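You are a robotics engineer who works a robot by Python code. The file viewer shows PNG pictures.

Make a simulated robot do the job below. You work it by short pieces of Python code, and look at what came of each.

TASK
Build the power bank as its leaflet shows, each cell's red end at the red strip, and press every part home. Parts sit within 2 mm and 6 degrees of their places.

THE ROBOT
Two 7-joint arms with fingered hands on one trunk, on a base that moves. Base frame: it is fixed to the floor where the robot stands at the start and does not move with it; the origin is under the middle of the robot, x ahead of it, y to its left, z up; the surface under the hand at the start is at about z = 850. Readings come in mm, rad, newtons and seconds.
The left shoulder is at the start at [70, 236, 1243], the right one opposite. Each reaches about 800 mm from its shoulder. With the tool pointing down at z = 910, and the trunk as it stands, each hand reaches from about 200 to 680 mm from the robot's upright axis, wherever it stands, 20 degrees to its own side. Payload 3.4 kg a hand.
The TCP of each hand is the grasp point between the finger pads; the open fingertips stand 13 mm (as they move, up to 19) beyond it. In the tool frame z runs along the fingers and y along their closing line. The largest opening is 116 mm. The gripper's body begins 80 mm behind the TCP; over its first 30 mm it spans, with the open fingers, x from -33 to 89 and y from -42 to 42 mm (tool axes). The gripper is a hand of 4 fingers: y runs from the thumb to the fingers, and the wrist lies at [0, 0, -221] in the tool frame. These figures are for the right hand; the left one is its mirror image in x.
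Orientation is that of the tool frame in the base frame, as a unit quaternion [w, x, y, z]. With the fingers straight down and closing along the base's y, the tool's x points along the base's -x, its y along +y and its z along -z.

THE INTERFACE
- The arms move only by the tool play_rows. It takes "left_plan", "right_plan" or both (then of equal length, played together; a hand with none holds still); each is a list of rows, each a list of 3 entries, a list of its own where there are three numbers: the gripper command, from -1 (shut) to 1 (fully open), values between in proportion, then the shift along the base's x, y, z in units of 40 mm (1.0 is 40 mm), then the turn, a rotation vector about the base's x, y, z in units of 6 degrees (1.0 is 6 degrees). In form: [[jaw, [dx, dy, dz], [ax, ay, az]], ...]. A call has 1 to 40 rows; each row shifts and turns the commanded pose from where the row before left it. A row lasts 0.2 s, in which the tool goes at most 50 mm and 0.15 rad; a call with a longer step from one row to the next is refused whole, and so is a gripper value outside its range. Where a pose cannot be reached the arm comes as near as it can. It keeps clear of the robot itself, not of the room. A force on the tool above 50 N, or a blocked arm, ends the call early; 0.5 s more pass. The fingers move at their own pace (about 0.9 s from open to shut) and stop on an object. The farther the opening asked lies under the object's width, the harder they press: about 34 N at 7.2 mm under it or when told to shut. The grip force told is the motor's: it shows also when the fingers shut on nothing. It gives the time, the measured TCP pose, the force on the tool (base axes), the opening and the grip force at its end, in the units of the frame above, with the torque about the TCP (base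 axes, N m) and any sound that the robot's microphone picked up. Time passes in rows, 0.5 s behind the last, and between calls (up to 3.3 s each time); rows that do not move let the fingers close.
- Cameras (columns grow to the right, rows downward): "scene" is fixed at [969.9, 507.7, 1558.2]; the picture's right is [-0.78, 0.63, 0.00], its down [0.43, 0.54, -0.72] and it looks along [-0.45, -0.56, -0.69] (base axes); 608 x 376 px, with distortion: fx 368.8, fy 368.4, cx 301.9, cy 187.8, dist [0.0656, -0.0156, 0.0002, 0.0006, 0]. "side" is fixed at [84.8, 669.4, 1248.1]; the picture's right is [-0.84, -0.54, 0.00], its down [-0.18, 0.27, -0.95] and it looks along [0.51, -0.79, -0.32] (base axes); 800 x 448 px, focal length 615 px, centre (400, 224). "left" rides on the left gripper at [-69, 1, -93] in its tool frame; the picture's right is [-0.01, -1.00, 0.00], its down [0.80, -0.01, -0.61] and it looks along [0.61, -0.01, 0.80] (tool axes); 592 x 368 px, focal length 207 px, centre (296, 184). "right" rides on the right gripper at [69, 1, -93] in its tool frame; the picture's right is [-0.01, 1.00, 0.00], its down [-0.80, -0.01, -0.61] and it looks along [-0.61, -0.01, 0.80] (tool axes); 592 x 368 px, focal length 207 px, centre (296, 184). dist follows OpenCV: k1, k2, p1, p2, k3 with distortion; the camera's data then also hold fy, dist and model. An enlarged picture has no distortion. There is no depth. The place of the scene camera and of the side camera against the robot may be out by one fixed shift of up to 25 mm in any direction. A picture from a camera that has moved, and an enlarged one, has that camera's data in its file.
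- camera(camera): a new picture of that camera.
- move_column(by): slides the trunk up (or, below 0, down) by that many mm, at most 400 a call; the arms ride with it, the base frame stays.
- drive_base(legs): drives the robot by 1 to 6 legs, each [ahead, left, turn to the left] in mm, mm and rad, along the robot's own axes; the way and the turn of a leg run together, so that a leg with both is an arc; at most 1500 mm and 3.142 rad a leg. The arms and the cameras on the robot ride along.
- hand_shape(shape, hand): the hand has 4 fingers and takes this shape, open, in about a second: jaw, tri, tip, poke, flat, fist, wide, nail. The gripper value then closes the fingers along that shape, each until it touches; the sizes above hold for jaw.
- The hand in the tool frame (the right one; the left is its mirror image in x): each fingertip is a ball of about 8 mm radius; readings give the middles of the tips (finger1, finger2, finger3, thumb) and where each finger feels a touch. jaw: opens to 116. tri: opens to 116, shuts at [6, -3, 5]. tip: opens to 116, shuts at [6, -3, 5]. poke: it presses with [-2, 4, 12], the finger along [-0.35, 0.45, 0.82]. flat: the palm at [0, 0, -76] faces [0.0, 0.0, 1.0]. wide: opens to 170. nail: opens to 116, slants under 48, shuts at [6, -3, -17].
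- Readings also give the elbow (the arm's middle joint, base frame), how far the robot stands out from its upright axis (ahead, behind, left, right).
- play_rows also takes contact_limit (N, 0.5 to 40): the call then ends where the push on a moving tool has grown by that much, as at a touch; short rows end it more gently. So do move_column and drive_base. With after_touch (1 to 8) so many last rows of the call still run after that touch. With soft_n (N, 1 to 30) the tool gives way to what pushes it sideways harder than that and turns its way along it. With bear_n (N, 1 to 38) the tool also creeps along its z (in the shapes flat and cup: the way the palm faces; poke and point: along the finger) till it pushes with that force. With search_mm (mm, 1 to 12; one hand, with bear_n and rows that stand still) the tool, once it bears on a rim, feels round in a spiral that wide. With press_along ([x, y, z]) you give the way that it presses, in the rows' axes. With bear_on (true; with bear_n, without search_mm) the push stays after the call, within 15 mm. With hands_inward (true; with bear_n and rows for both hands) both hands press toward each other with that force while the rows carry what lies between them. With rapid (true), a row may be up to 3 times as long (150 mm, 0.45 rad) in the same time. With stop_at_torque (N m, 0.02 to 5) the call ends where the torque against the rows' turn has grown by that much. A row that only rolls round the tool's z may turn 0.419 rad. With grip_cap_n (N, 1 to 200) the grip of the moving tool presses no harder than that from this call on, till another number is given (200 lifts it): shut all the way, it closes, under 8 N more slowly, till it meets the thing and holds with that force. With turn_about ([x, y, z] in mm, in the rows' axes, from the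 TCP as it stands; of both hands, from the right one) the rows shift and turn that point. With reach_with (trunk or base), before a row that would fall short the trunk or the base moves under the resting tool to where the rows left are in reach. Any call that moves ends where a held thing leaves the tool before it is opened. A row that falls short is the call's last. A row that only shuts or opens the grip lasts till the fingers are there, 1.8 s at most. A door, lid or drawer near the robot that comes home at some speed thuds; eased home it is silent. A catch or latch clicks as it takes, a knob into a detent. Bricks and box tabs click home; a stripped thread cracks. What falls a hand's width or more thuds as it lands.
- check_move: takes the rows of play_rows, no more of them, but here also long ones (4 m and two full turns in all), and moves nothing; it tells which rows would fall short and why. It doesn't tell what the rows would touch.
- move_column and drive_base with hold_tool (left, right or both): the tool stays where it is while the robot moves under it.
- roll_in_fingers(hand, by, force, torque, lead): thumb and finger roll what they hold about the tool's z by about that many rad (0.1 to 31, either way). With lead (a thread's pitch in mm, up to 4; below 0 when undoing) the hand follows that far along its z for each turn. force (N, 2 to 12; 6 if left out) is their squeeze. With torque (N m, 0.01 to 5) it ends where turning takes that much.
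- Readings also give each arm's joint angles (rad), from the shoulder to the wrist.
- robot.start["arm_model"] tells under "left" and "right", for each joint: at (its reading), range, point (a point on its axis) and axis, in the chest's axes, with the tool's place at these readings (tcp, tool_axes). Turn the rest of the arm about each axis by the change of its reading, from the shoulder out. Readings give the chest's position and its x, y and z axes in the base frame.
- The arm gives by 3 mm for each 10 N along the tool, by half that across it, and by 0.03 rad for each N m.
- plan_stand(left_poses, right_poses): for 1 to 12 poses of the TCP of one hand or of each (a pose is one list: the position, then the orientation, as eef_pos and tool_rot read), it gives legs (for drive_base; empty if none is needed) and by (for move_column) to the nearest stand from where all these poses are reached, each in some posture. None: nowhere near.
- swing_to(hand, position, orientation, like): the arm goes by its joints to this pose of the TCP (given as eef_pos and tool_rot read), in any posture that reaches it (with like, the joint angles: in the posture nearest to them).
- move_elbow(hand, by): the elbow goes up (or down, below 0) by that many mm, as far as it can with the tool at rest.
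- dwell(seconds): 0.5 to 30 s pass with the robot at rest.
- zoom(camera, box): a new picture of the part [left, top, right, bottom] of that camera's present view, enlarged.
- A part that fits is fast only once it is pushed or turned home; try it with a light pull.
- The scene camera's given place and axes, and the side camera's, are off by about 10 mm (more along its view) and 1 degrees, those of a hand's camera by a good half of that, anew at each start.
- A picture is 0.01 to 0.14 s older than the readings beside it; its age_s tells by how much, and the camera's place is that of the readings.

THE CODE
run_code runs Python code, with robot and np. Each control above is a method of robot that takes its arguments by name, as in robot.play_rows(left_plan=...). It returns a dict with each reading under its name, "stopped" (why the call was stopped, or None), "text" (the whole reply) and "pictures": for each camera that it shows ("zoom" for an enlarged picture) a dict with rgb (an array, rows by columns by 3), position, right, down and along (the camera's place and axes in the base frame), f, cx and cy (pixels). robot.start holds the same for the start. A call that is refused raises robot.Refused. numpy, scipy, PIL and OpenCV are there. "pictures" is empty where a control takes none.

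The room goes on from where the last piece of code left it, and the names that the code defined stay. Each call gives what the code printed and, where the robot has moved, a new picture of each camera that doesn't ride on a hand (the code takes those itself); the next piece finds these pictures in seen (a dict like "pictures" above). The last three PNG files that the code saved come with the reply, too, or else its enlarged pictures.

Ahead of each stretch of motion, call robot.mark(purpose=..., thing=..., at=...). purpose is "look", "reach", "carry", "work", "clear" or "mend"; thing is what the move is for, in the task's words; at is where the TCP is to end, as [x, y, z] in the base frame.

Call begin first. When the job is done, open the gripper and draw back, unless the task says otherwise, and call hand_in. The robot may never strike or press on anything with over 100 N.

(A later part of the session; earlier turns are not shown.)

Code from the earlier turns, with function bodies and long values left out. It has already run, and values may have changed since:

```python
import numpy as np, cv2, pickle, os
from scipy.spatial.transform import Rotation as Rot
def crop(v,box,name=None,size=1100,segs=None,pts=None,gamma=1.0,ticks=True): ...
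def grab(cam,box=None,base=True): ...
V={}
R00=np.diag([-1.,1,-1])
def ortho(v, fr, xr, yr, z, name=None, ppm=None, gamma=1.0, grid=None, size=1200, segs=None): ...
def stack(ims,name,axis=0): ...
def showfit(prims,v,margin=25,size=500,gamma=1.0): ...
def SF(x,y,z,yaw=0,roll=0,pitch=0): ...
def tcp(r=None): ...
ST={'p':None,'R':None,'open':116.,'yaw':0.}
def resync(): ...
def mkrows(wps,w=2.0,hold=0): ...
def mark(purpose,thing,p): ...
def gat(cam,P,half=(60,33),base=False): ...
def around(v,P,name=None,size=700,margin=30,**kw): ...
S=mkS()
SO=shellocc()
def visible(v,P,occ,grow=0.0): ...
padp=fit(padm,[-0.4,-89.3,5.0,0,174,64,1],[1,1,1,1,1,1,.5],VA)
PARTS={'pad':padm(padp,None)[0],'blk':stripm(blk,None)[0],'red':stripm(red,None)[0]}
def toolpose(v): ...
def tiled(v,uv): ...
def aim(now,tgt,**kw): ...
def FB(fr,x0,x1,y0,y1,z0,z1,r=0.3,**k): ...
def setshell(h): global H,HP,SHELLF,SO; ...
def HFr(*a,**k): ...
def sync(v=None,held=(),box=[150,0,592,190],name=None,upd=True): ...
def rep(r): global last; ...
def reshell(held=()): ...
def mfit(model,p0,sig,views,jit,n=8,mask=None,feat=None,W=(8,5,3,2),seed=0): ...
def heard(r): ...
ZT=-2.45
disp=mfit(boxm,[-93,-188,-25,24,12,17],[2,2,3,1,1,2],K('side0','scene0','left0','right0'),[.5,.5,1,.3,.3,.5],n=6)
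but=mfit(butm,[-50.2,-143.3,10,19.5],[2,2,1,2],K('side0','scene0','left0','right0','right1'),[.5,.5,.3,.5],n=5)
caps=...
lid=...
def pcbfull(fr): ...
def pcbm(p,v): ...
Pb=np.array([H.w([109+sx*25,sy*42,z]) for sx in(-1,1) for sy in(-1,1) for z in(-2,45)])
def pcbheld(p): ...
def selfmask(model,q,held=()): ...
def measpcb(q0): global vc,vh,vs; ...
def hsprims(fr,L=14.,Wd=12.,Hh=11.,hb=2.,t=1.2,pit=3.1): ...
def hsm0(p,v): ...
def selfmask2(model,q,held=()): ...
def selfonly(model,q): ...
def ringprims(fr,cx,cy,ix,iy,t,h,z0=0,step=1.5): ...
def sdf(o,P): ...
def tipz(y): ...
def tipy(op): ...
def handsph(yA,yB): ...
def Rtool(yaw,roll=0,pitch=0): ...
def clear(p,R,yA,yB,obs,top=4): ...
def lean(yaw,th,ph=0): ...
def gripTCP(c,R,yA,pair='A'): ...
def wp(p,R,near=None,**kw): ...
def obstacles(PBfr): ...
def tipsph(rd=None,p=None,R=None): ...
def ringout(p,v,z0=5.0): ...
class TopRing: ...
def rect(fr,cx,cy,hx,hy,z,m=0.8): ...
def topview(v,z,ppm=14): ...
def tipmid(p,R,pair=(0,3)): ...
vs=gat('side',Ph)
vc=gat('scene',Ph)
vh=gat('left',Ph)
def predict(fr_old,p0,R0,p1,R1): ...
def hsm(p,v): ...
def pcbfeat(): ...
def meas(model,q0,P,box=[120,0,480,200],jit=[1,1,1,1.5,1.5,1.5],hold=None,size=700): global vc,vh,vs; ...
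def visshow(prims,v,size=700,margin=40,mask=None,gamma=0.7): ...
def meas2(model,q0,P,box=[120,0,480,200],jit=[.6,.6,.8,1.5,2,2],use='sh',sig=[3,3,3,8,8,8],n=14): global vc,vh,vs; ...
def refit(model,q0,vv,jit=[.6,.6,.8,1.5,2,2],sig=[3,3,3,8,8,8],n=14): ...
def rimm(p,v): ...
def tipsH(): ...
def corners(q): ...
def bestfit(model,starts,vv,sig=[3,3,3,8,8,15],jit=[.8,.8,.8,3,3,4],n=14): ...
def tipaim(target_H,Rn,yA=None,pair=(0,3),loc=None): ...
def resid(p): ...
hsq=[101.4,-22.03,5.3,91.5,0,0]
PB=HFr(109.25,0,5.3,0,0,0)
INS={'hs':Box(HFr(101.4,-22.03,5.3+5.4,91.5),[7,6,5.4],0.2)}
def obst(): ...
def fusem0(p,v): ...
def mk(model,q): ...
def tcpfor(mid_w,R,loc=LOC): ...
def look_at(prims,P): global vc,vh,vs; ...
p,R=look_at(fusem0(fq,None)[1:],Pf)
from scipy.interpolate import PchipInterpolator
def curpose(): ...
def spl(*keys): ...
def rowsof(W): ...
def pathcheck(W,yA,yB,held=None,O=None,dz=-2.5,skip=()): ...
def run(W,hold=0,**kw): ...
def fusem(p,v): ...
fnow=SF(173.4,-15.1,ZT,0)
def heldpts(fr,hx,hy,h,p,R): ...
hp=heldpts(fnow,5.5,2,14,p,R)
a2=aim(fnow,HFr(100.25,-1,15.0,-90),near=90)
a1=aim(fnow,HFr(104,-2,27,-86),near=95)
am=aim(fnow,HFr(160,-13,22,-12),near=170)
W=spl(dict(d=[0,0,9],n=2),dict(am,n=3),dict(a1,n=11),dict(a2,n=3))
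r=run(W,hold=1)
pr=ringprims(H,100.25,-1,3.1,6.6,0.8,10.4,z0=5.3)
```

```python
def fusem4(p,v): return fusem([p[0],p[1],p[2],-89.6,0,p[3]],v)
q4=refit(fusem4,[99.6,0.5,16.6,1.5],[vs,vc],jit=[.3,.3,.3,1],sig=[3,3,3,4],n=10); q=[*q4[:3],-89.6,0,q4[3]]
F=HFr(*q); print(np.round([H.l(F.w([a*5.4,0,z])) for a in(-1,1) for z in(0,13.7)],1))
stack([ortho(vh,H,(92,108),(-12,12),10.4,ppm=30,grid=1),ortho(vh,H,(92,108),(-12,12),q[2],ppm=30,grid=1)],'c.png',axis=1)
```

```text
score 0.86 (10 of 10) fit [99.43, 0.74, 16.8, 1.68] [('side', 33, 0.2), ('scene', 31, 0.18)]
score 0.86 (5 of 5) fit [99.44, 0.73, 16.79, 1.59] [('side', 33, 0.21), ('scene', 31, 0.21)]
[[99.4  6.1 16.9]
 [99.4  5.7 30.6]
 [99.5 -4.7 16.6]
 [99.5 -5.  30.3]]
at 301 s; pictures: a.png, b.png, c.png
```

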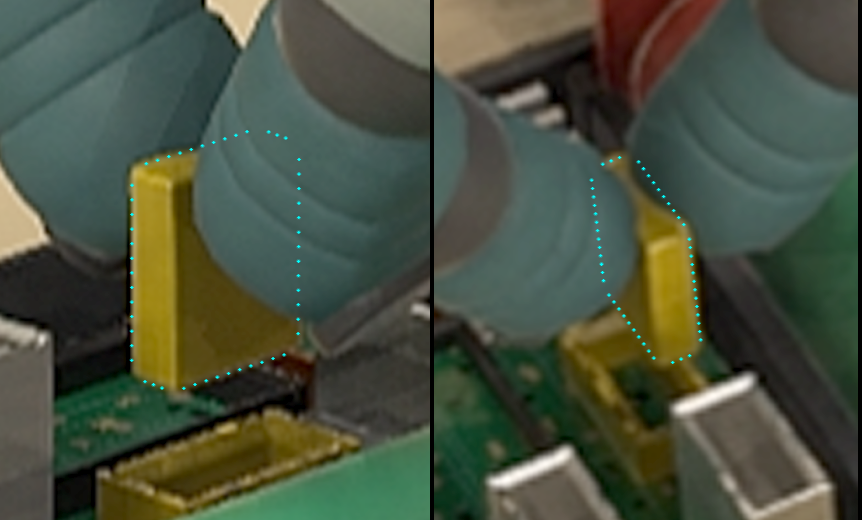

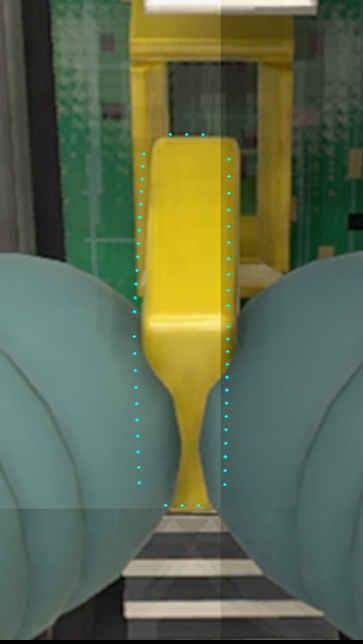

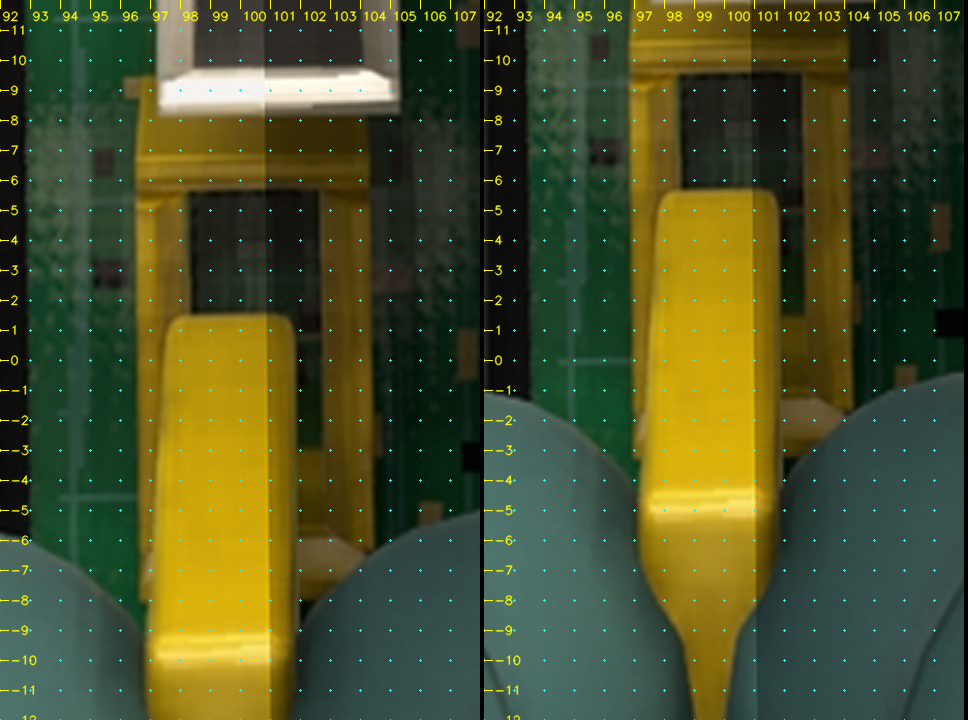

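```python
W=spl(dict(d=[0.8,-1.5,-2.0],n=1),dict(d=[0,0,-3.8],n=2))
mark('carry','fuse',W[-1]['p'])
r=run(W,hold=1,contact_limit=2); print(heard(r),last['left_fingertips'],last.get('left_touch'))
vs=gat('side',Pb); vc=gat('scene',Pb); vh=grab('left',[120,0,480,215],base=False); vh.read=last
sync(vh,held=fusem([100.25,-1,11,-90,0,0],None),upd=False); print(tipsH())
q4=refit(fusem4,[100.25,-0.8,11,1.5],[vs,vc],jit=[.4,.4,.4,1],sig=[3,3,3,4],n=14); q=[*q4[:3],-89.6,0,q4[3]]
Pn=np.array([H.w([x,y,z]) for x in(78,112) for y in(-10,10) for z in(8,30)])
stack([ortho(vh,H,(92,108),(-12,12),10.4,ppm=25,grid=1),around(vs,Pn,size=700,margin=0,gamma=.8)],'c.png',axis=1)
pt,Rt=toolpose(vh); print(clear(pt,Rt,8.5,6.5,obst()))
```

```text
t 301.9 [ 99.6 -20.9  34.5] yrp [ 90.4 -11.6   0.5] F [ 0.8 -0.4  0. ] M [ 0.01  0.   -0.02] open 1.0 grip 2.7  
   rows 4 err [-0.22 -0.22 -0.21]
[] [[-18.8, 9.3, 5.2], [19.1, 7.0, 4.5], [18.3, -6.2, 4.1], [-18.9, -7.6, 5.2]] [[-18.5, 1.9, 4.4], None, None, [-18.9, -1.5, 4.9]]
   locate n 216 med 0.89 in1.5 0.75 extra [ 0.27 -0.17 -0.13] [ 1.05 -0.19  0.36] sd [0.09 0.14 0.07]
   true [100.74 -20.39  33.15] yaw 90.25 roll -11.40 pitch 0.89
   scores [0.56, 0.56, 0.55, 0.52, 0.36, 0.26, 0.26] true-cmd [ 0.9   0.24 -1.52] [ 0.6   0.95 -0.16]
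[array([91.5, -2.6, 24.5]), array([ 94.1, -39.6,  32.6]), array([107.3, -38.7,  32.6]), array([108.4,  -2.5,  24.2])]
score 0.84 (14 of 14) fit [100.03, -1.35, 11.17, 0.56] [('side', 33, 0.17), ('scene', 30, 0.39)]
score 0.84 (7 of 7) fit [100.03, -1.35, 11.18, 0.45] [('side', 33, 0.18), ('scene', 30, 0.37)]
[(3.5, 'c7', 'A+nail'), (6.5, 'hs', 'A-nail'), (6.8, 'red', 'B+nail'), (7.7, 'yel', 'A+nail')]
at 302 s; pictures: scene, side, a.png, b.png, c.png
```

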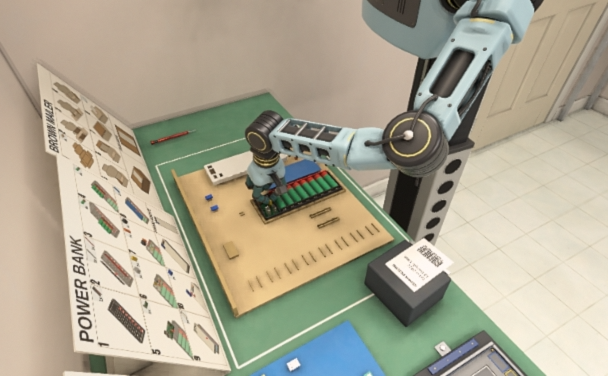

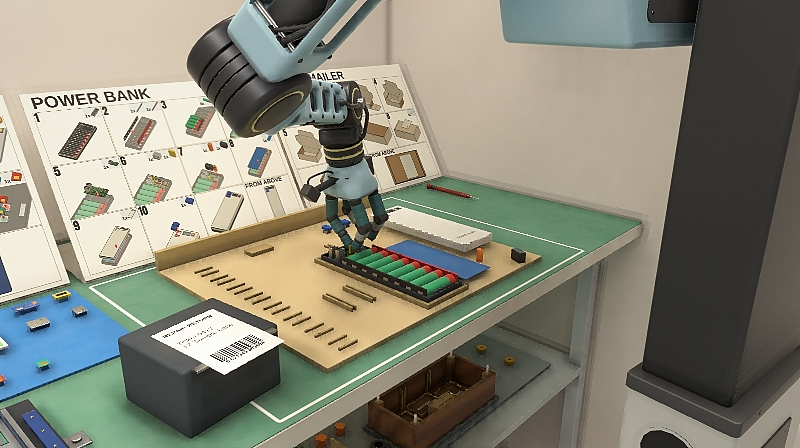

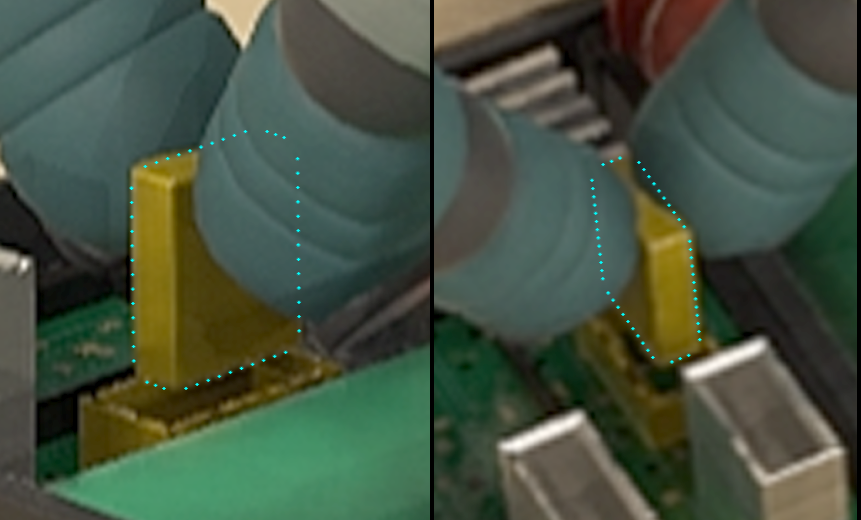

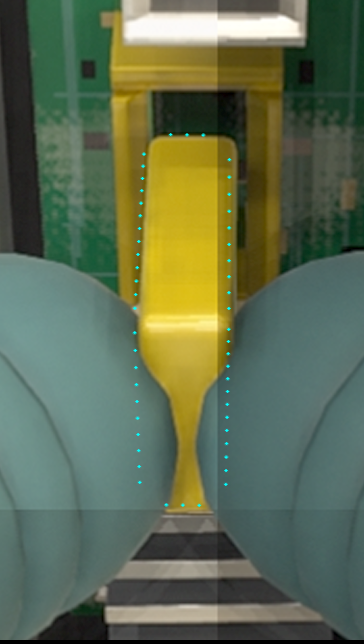

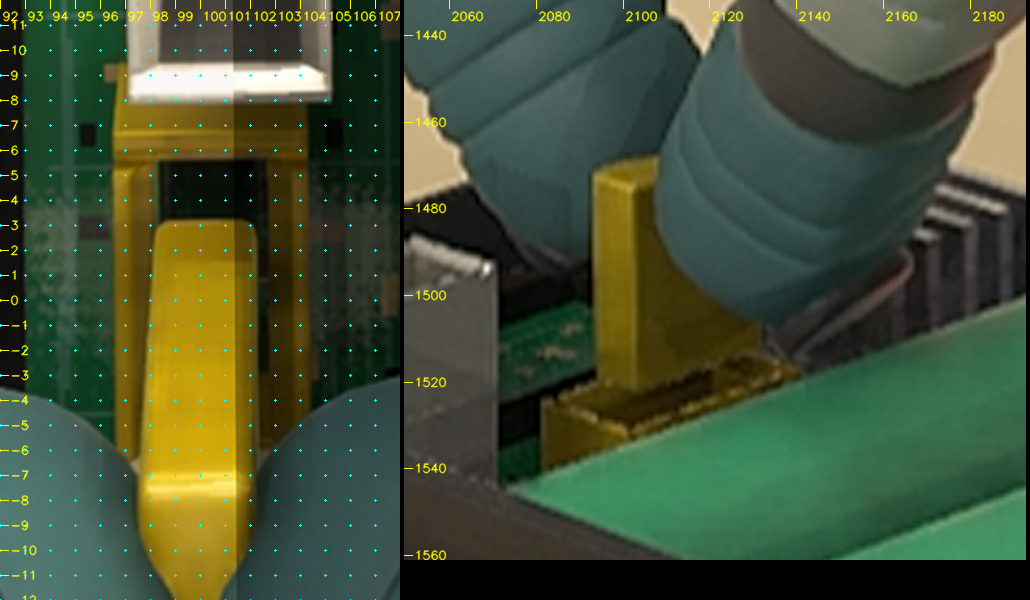

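```python
W=spl(dict(d=[0.45,0.55,-0.7],n=1),dict(n=2))+[]
W+=[dict(W[-1],open=5.2)]*2
r=run(W,hold=1); print(heard(r),last['left_fingertips'],last.get('left_touch'))
vs=gat('side',Pb); vc=gat('scene',Pb); vh=grab('left',[120,0,480,215],base=False); vh.read=last
sync(vh,held=fusem([100.25,-1,6,-90,0,0],None),upd=False); print(tipsH())
q4=refit(fusem4,[100.25,-1,5.5,0],[vs,vc],jit=[.4,.4,.8,1],sig=[3,3,3,4],n=14); q=[*q4[:3],-89.6,0,q4[3]]
```

```text
t 303.5 [ 98.6 -20.1  32.1] yrp [ 90.4 -11.6   0.5] F [0. 0. 0.] M [ 0.01  0.01 -0.01] open 4.9 grip 0.0  
   rows 6 err [-1.71 -0.03 -1.91]
[] [[-18.9, 11.2, 4.9], [18.8, 9.6, 4.2], [19.1, -10.2, 4.7], [-17.8, -10.0, 5.7]] None
   locate n 214 med 0.88 in1.5 0.73 extra [ 0.2  -0.15 -0.  ] [-0.16 -0.33  0.01] sd [0.09 0.13 0.07]
   true [100.94 -20.13  32.21] yaw 90.17 roll -11.41 pitch 0.83
   scores [0.56, 0.55, 0.51, 0.42, 0.31, 0.27, 0.25] true-cmd [ 0.65 -0.05 -1.75] [ 0.58  0.86 -0.24]
[array([89.9, -2.2, 23.8]), array([ 91.7, -39. ,  32. ]), array([111.5, -39.4,  31.2]), array([111. ,  -3.4,  23. ])]
score 0.70 (14 of 14) fit [100.13, -0.83, 6.62, 1.02] [('side', 25, 0.09), ('scene', 38, 0.33)]
score 0.70 (7 of 7) fit [100.13, -0.82, 6.63, 1.1] [('side', 25, 0.11), ('scene', 38, 0.32)]
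at 304 s; pictures: scene, side, a.png, b.png
```

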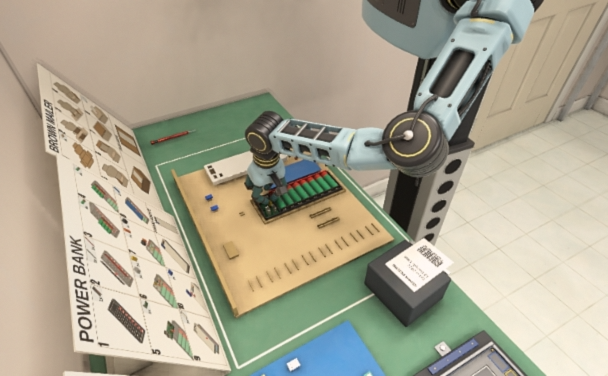

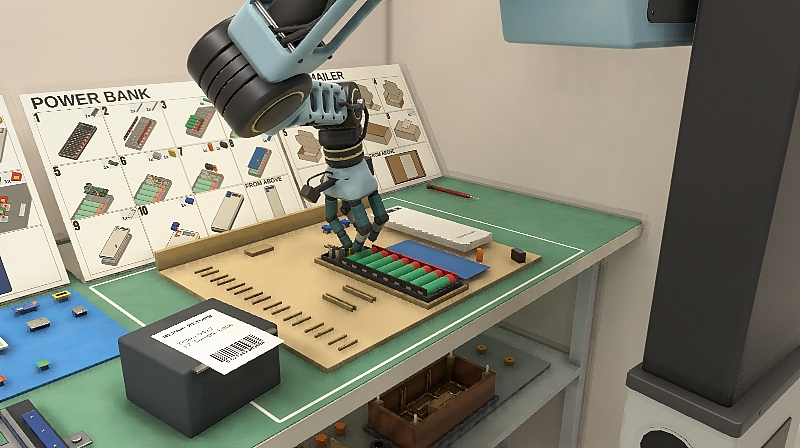

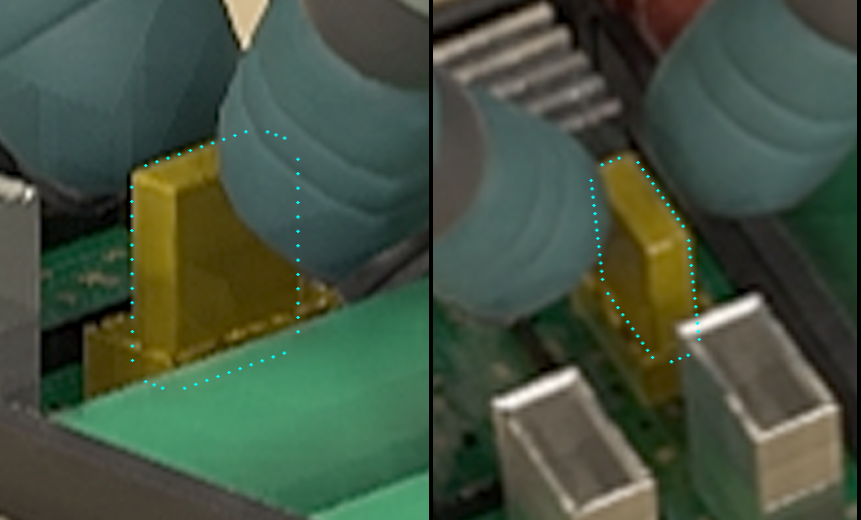

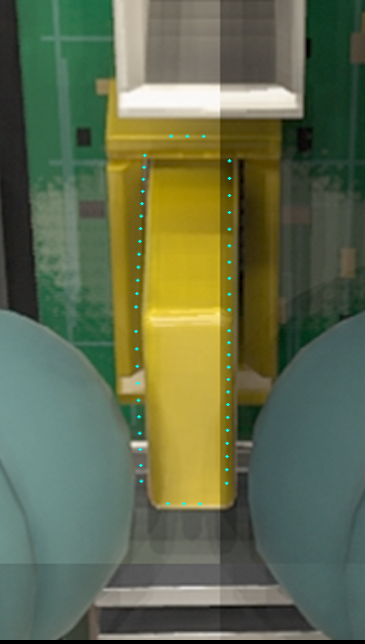

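```python
W=spl(dict(d=[0,1.7,6.0],n=2),dict(n=1)); W+=[dict(W[-1],open=0)]*2
mark('work','fuse',W[-1]['p']+[0,0,-6])
r=run(W,grip_cap_n=12); print(heard(r),last['left_fingertips'],last.get('left_touch'))
W=spl(dict(d=[0,0,-9],n=5)); r=run(W,contact_limit=12); print(heard(r),last['left_fingertips'],last.get('left_touch'))
vs=gat('side',Pb); vc=gat('scene',Pb); vh=grab('left',[120,0,480,215],base=False); vh.read=last
sync(vh,held=fusem([100.25,-1,6,-90,0,0],None),upd=False); print(tipsH())
q4=refit(fusem4,[100.25,-1,5.5,0],[vs,vc],jit=[.4,.4,.8,1],sig=[3,3,3,4],n=14); q=[*q4[:3],-89.6,0,q4[3]]
```

```text
t 305.1 [102.2 -18.8  37.7] yrp [ 90.4 -11.6   0.5] F [-0.1 -0.   0. ] M [ 0.02 -0.02  0.02] open 0.2 grip 12.5  
   rows 5 err [ 1.93 -0.42 -2.31]
[] [[-19.1, 5.7, 4.1], [18.8, 5.2, 4.7], [17.8, -5.6, 5.1], [-19.0, -4.1, 3.7]] None
t 306.8 [101.2 -18.8  32.7] yrp [ 90.4 -11.4   0.4] F [-0.7 -0.1 11. ] M [ 0.21  0.01 -0.02] open 0.2 grip 10.7  ['heard: snap']
   rows 5 err [ 0.91 -0.39  1.69]
['heard: snap'] [[-18.9, 5.7, 4.1], [18.8, 5.2, 4.7], [17.8, -5.6, 5.1], [-18.7, -3.2, 4.2]] [[-19.0, 2.0, 7.3], None, None, None]
   locate n 211 med 0.82 in1.5 0.71 extra [ 0.27 -0.2  -0.07] [-0.04  0.3  -0.77] sd [0.08 0.11 0.06]
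   true [101.87 -18.41  32.32] yaw 90.34 roll -11.09 pitch 0.84
   scores [0.58, 0.57, 0.45, 0.41, 0.4, 0.28, 0.25] true-cmd [ 1.58 -0.02  1.35] [ 0.91  0.91 -0.08]
[array([96.2, -0.3, 24.8]), array([ 97.1, -37.4,  31.4]), array([107.8, -36.4,  30.6]), array([105.1,  -0.4,  24.6])]
score 0.66 (5 of 14) fit [101.04, -1.84, 5.96, -1.48] [('side', 16, 0.23), ('scene', 18, 0.56)]
score 0.75 (1 of 7) fit [100.12, -1.02, 6.71, -1.59] [('side', 17, 0.13), ('scene', 13, 0.26)]
at 307 s; pictures: scene, side, a.png, b.png
```

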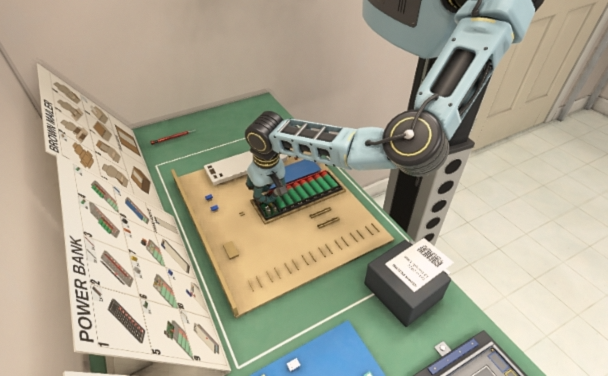

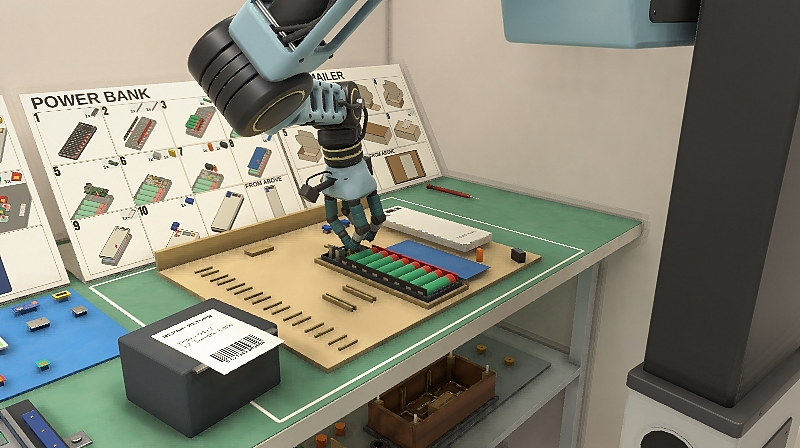

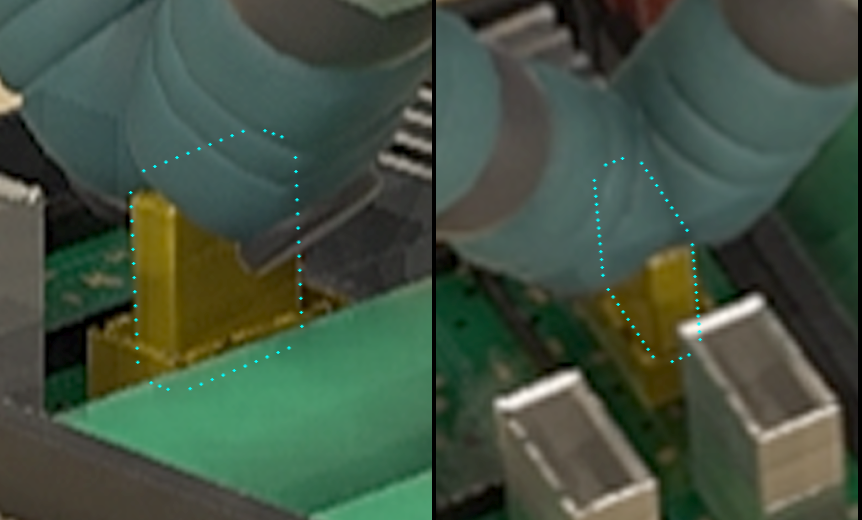

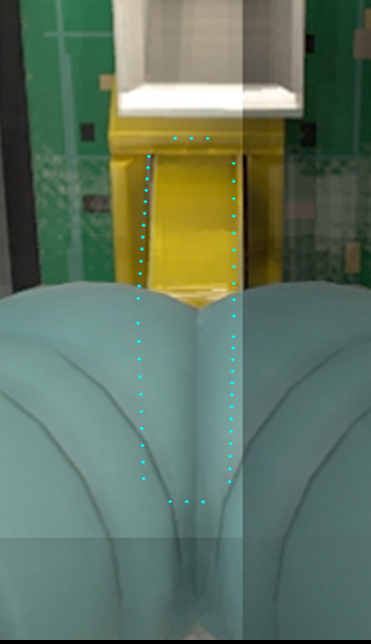

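```python
print(but,disp,padp,lid,caps)
Pd=np.array([S.w([-93.7+sx*16,-189.7+sy*16,z]) for sx in(-1,1) for sy in(-1,1) for z in(-3,16)])
Pu=np.array([S.w([-50.5+sx*9,-142.9+sy*9,z]) for sx in(-1,1) for sy in(-1,1) for z in(-3,19)])
v1=gat('side',np.r_[Pd,Pu]); v2=gat('scene',np.r_[Pd,Pu]); v3=gat('right',np.r_[Pd,Pu],base=False)
ims=[around(v,Pd,size=430,margin=5,gamma=0.55) for v in(v1,v2,v3,V['right0'])]; stack(ims,'a.png',axis=1)
ims=[around(v,Pu,size=430,margin=5,gamma=0.8) for v in(v1,v2,v3,V['right0'])]; stack(ims,'b.png',axis=1)
vl=grab('side',[30,140,300,290],base=False); crop(vl,[30*6,140*6,300*6,290*6],'c.png',size=1600,ticks=False)
```

```text
[ -50.53 -142.87   10.84   20.2 ] [ -93.69 -189.74  -24.81   23.77   12.95   16.84] [ -0.39 -89.29   5.07  -0.   174.01  64.     0.  ] [  90.49 -181.44   18.75   -0.37  226.16   78.56   13.6 ] [array([228.33, -59.95,  10.07,   0.08,  17.77,  11.69,   5.57]), array([ 228.32, -104.92,    9.98,    0.02,   17.71,   11.7 ,    5.9 ])]
at 307 s; pictures: a.png, b.png, c.png
```

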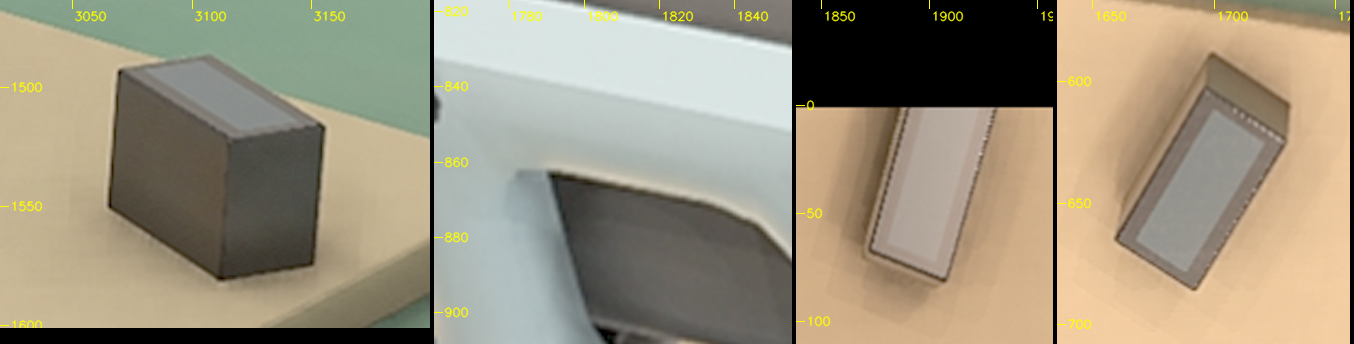

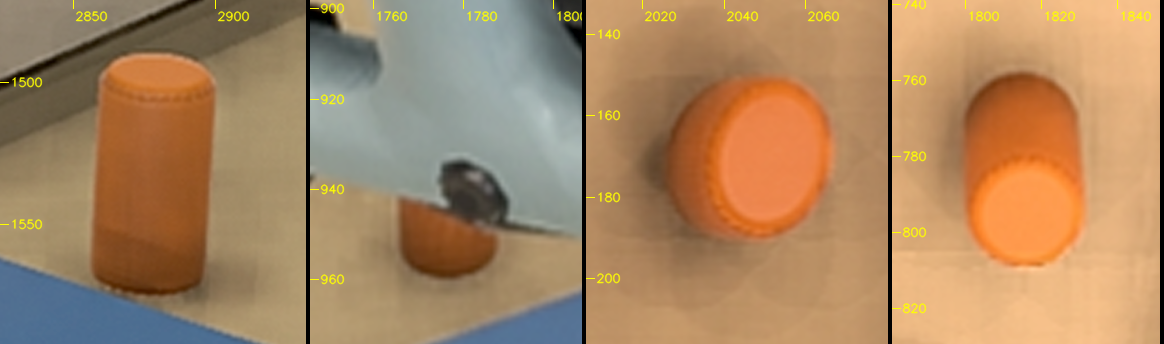

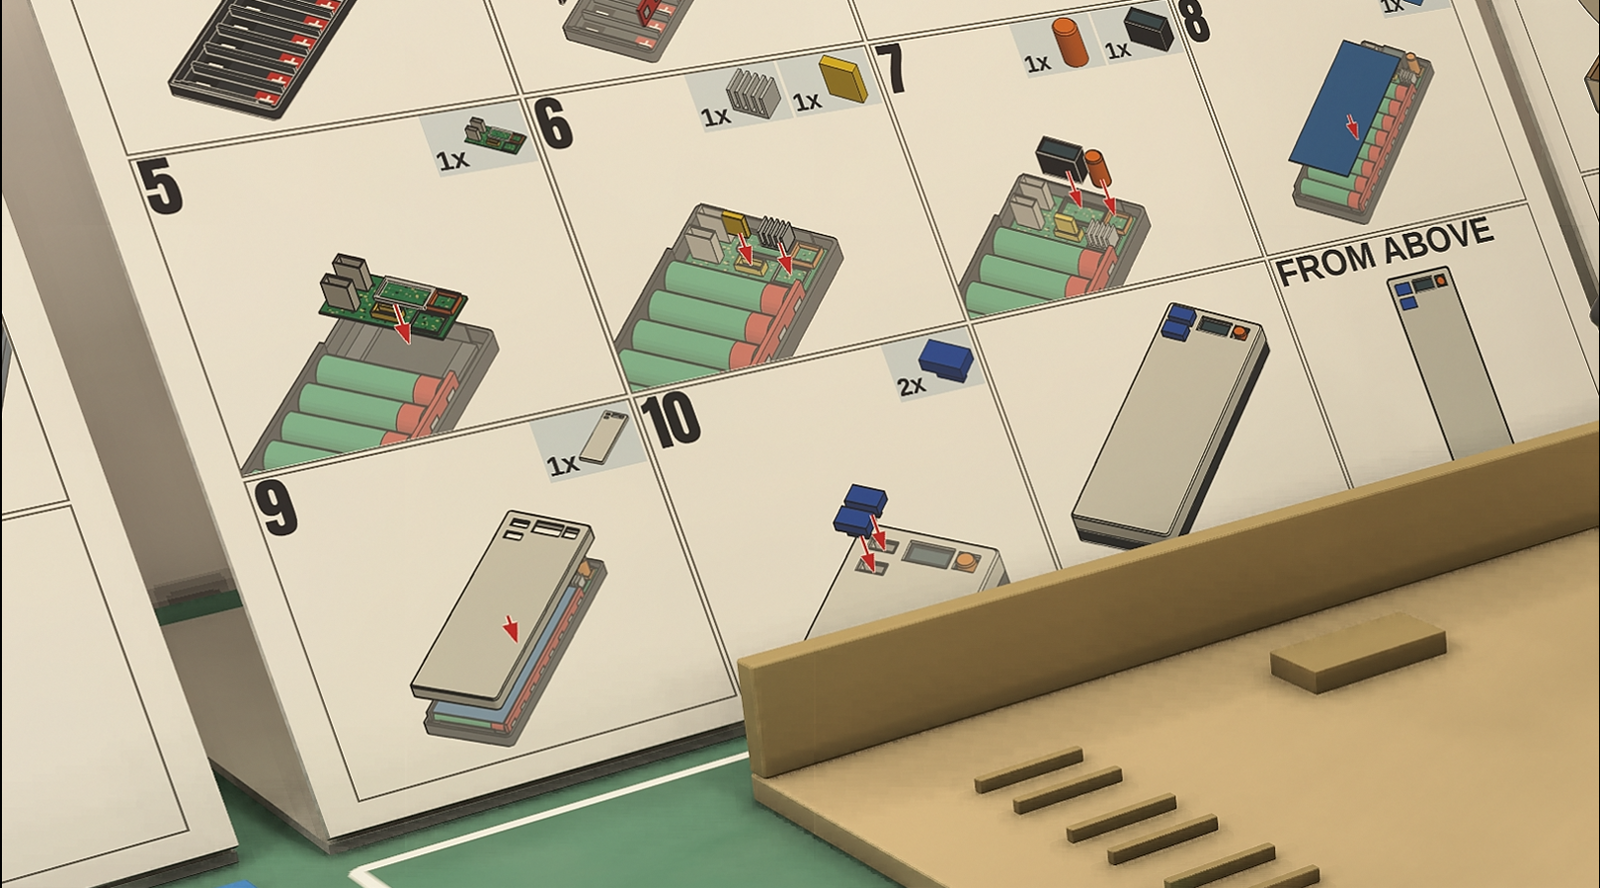

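```python
def chk(*keys,show=True):
    rows=[];p=ST['p'];R=ST['R'];y=ST['yaw']
    for (P,yaw,th) in keys:
        R1=lean(yaw,th); p1=S.w(P); n=max(1,int(abs(yaw-y)//80)+1); 
        for i in range(1,n+1):
            Ri=lean(y+(yaw-y)*i/n,th); pi=p+(p1-p)/(n-i+1)
            rows.append([-0.5,((pi-p)/40).tolist(),(np.degrees(Rot.from_matrix(Ri@R.T).as_rotvec())/6).tolist()]); p,R=pi,Ri
        y=yaw
    t=robot.check_move(left_plan=rows)['text']; print(len(rows),'|',t.split('left fingertips')[0][:700])
up=([101,-18,60],90,10)
chk(up,([-50,-161,50],90,0),([-50,-161,19],90,0))
chk(up,([-50,-161,50],90,0),([136,-24,50],180,0),([-102,-186,50],-24.8,18),([-102,-186,22],-24.8,18))
chk(up,([-102,-186,50],-24.8,18),([117,5,50],-90,18),([117,5,35],-90,18))
chk(up,([0,-89,50],0,0),([0,-89,10],0,0))
chk(up,([90,-181,50],0,0),([90,-181,16],0,0))
chk(up,([228,-80,50],90,0),([228,-123,15],90,0))
print(robot.check_move(right_plan=[[1,[0,0,190/40],[0,0,0]]])['text'])
```

```text
3 | every row is in reach

8 | left hand would fall short: row 8 (row 8: the arm would meet the robot's body; short by 19.0 mm and 0.0 rad; the last pose is in reach with the trunk moved by -50.0 mm; with reach_with the robot looks for a place from which the rows are in reach)

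5 | every row is in reach

4 | every row is in reach

4 | left hand would fall short: row 4 (row 4: the arm would meet the robot's body; short by 23.0 mm and 0.0 rad; the last pose is in reach with the trunk moved by -150.0 mm; with reach_with the robot looks for a place from which the rows are in reach)

3 | left hand would fall short: row 2, 3 (row 2: the arm is stretched; short by 23.0 mm and 0.035 rad; the last pose is in reach with the trunk moved by -250.0 mm; with reach_with the robot looks for a place from which the rows are in reach)

every row is in reach
right fingertips at the last pose, as now bent (base frame): [[513.0, -203.0, 1497.0], [550.0, -213.0, 1497.0], [513.0, -340.0, 1496.0], [477.0, -329.0, 1496.0]]
at 307 s; pictures: scene, side
```

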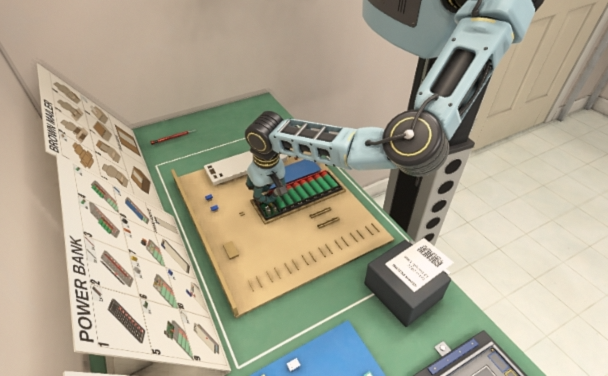

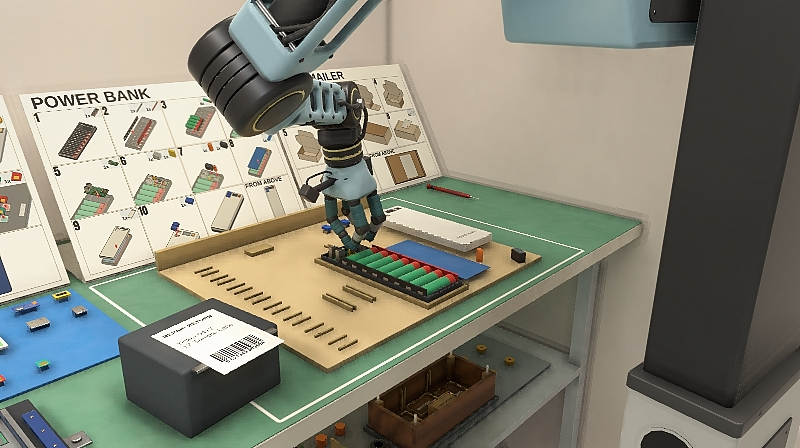

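```python
def chkz(dz,*keys):
    chk(*[([P[0],P[1],P[2]-dz],y,t) for P,y,t in keys])
for dz in(-180,-210,-240):
    print('==== trunk',dz)
    chkz(dz,up,([-50,-161,50],90,0),([-50,-161,19],90,0),([136,-24,50],180,0),([136,-24,25],180,0),([-102,-186,50],-24.8,18),([-102,-186,22],-24.8,18),([117,5,50],-90,18),([117,5,35],-90,18))
    chkz(dz,up,([0,-89,50],0,0),([0,-89,10],0,0),([0,0,50],0,0),([0,0,25],0,0),([90,-181,50],0,0),([90,-181,16],0,0),([18,0,50],0,0),([18,0,22],0,0),([-70,0,35],0,0),([110,0,35],0,0))
    chkz(dz,up,([228,-79,50],90,0),([228,-79,15],90,0),([120,23,40],180,0),([228,-123,50],90,0),([228,-123,15],90,0))
    chkz(dz,up,([228,-41,50],-90,0),([228,-41,15],-90,0),([82,23,40],0,0),([228,-86,50],-90,0),([228,-86,15],-90,0))
    print(robot.check_move(right_plan=[[1,[0,0,-dz/40],[0,0,0]]])['text'][:200])
```

```text
==== trunk -180
12 | left hand would fall short: row 2, 3, 4, 9, 10, 11 (row 2: the arm would meet the other arm; short by 43.0 mm and 0.035 rad; another posture of the arm reaches the last pose; with reach_with the robot looks for a place from which the rows are in reach)

12 | every row is in reach

8 | left hand would fall short: row 8 (row 8: the arm would meet the robot's body; short by 34.0 mm and 0.0 rad; the last pose is in reach with the trunk moved by -50.0 mm; with reach_with the robot looks for a place from which the rows are in reach)

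10 | every row is in reach

every row is in reach
right fingertips at the last pose, as now bent (base frame): [[513.0, -203.0, 1487.0], [550.0, -213.0, 1487.0], [513.0, -340.0, 1486.0], [477.0, -329.0, 1486.0]]
==== trunk -210
12 | left hand would fall short: row 2, 3, 4, 9, 10, 11 (row 2: the arm would meet the other arm; short by 43.0 mm and 0.035 rad; another posture of the arm reaches the last pose; with reach_with the robot looks for a place from which the rows are in reach)

12 | every row is in reach

8 | every row is in reach

10 | every row is in reach

right hand would fall short: row 1 (row 1: joint 2, 6 at its end (1 is at the shoulder); short by 8.0 mm and 0.0 rad; another posture of the arm reaches the last pose; with reach_with the robot looks 
==== trunk -240
12 | left hand would fall short: row 2, 3, 4, 9, 10, 11 (row 2: the arm would meet the other arm; short by 32.0 mm and 0.017 rad; another posture of the arm reaches the last pose; with reach_with the robot looks for a place from which the rows are in reach)

12 | every row is in reach

8 | every row is in reach

10 | every row is in reach

right hand would fall short: row 1 (row 1: joint 2, 6 at its end (1 is at the shoulder); short by 39.0 mm and 0.0 rad; another posture of the arm reaches the last pose; with reach_with the robot looks
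at 307 s; pictures: scene, side
```

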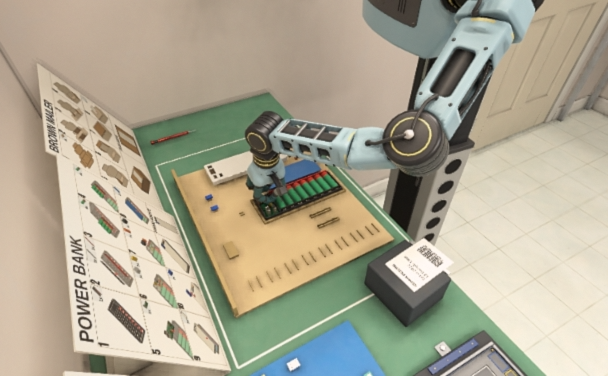

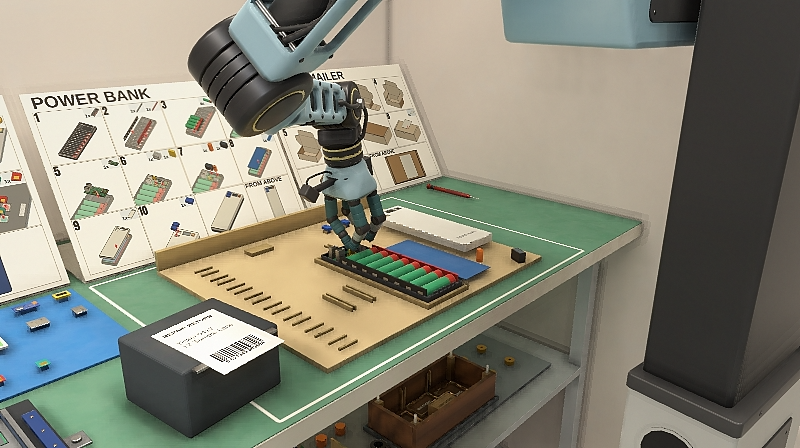

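```python
Rb=lean(90,3); pb_=tcpfor(S.w([but[0],but[1],14.5]),Rb)
W=spl(dict(d=[0,0,5],n=2),dict(d=[0,0,14],n=2),dict(wp(pb_+S.R@np.array([40,40,55]),Rb,open=22),n=7)); pathcheck(W,8,8,dz=0)
mark('clear','fuse',W[-1]['p'])
r=run(W); print(heard(r))
mark('reach','button',W[-1]['p'])
r=rep(robot.move_column(by=-195,hold_tool='both')); print(r['text'])
```

```text
rows 11 max step 32.5 max turn 1.9
[(2.9, 'c7'), (5.6, 'c7'), (11.4, 'c7'), (16.8, 'usb1'), (21.6, 'c7'), (26.5, 'c7'), (29.7, 'red'), (40.7, 'red'), (53.0, 'pad'), (55.6, 'pad'), (56.6, 'pad')]
t 309.5 [  -7.7 -120.8   71.9] yrp [89.8 -2.7  0.4] F [ 0.1 -0.3  0.9] M [ 0.02  0.01 -0.02] open 21.7 grip 0.0  
   rows 11 err [ 2.87  0.59 -2.82]
[]
t 313.0 [  -9.1 -121.8   71.9] yrp [89.8 -2.7  0.4] F [ 0.2  0.3 -0.5] M [-0.02  0.01  0.02] open 21.7 grip 0.2  
time: 313.0
left_eef_pos: [522.8, -151.1, 931.2]
left_tool_rot: [-0.02, -0.645, 0.763, -0.013]
left_contact_force: [0.3, 0.3, -0.5]
left_moment: [-0.02, 0.01, 0.02]
left_opening: 21.7
left_grip_force: 0.2
left_shape: tip
left_fingertips: [[-18.3, 19.0, 5.4], [19.0, 19.4, 5.0], [19.3, -19.5, 4.9], [-19.3, -20.0, 4.9]]
left_joint angles: [0.976, 0.07, -1.133, 1.852, -2.101, 1.998, 1.63]
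left_elbow: [562.5, 136.1, 1027.1]
right_eef_pos: [514.2, -271.7, 1310.6]
right_tool_rot: [-0.001, 0.14, 0.99, 0.001]
right_contact_force: [0.2, -0.4, 0.0]
right_moment: [0.02, 0.02, 0.01]
right_opening: 115.7
right_grip_force: 0.1
right_shape: jaw
right_fingertips: [[19.1, 66.6, 5.1], [-18.8, 66.3, 4.9], [-19.2, -65.7, 5.2], [18.8, -66.4, 5.3]]
right_joint angles: [-0.424, 2.56, 1.182, 1.424, -0.677, 1.998, 2.423]
right_elbow: [276.8, -402.7, 1386.5]
trunk travel left (down, up): [-677.0, 263.0]
robot x, y, heading: [202.4, 1.1, -0.278]
stands out: [423.0, 263.0, 301.0, 441.0]
chest position: [207.4, -1.4, 1171.2]
chest axes: [[0.9608, -0.2773, -0.0025], [0.2773, 0.9608, 0.0009], [0.0021, -0.0015, 1.0]]
stops so far: 1
at 313 s; pictures: scene, side
```

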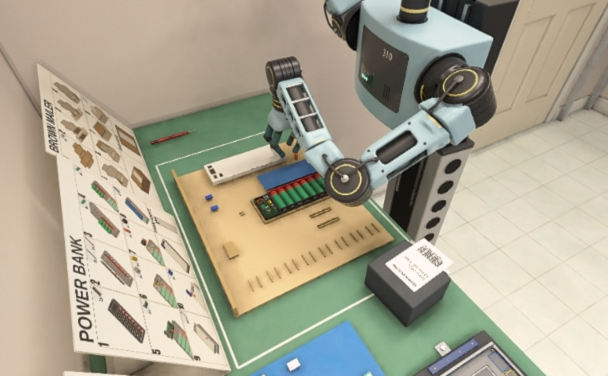

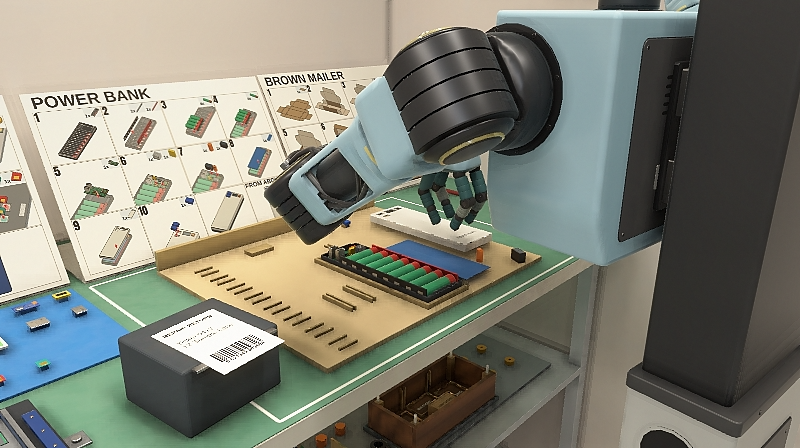

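```python
mark('reach','button',S.l(ST['p']))
r=rep(robot.move_elbow(hand='left',by=170)); print(r['left_joint angles'],r['left_elbow'],heard(r))
vv=reshell(); print(HP)
vs=gat('side',Pb); vc=gat('scene',Pb)
def fusemH(p,v): return [FB(HFr(p[0],p[1],5.3,p[3],p[4],p[5]),-5.4,5.4,-1.95,1.95,5,p[2]-5.3,0.5,step=1.0,skip=lambda ax,a,sa,b,sb: ax!=2 and sb<0)]
def mk2(model,q):
    def f(v,P,uv): return tiled(v,uv)&visible(v,P,model(q,v),-0.2)&visible(v,P,SO+[o for k,o in PARTS.items() if k not in getattr(mk2,'skip',())])
    return f
q0=[100.25,-1,20,-90,0,0]; fq2=mfit(fusemH,q0,[1,1,2,3,3,3],[vs,vc],[.3,.3,.6,1,1,1],n=12,mask=mk2(fusemH,q0),W=(5,3,2))
mk2.skip=('hs',); hq2=mfit(hsm,hsq,[1,1,1,3,2,2],[vs,vc],[.2,.2,.2,1,1,1],n=8,mask=mk2(hsm,hsq),W=(4,3,2))
pr=fusemH(fq2,None)+hsm(hq2,None)
stack([showfit(pr,vs,size=800,margin=60,gamma=.8),showfit(pr,vc,size=800,margin=50,gamma=.8)],'a.png',axis=1)
```

```text
t 314.5 [  -9.8 -122.    70.6] yrp [89.6 -2.6  0.6] F [-0.7 -0.7  0.3] M [ 0.   -0.03  0.02] open 22.2 grip 0.1  
[1.662, 0.178, -1.695, 1.847, -1.515, 1.393, 1.773] [607.0, 152.8, 1194.0] []
score 0.81 (4 of 4) fit [-0.37, -0.27, 0.01] [('side', 144, 0.33), ('scene', 166, 0.26)]
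[-0.37 -0.27  0.01]
score 0.83 (8 of 12) fit [99.89, -0.88, 19.13, -89.2, -1.72, 1.01] [('side', 16, 0.23), ('scene', 29, 0.16)]
score 0.68 (5 of 8) fit [101.53, -22.04, 5.45, 91.88, -0.1, -0.22] [('side', 85, 0.27), ('scene', 132, 0.33)]
at 315 s; pictures: scene, side, a.png
```

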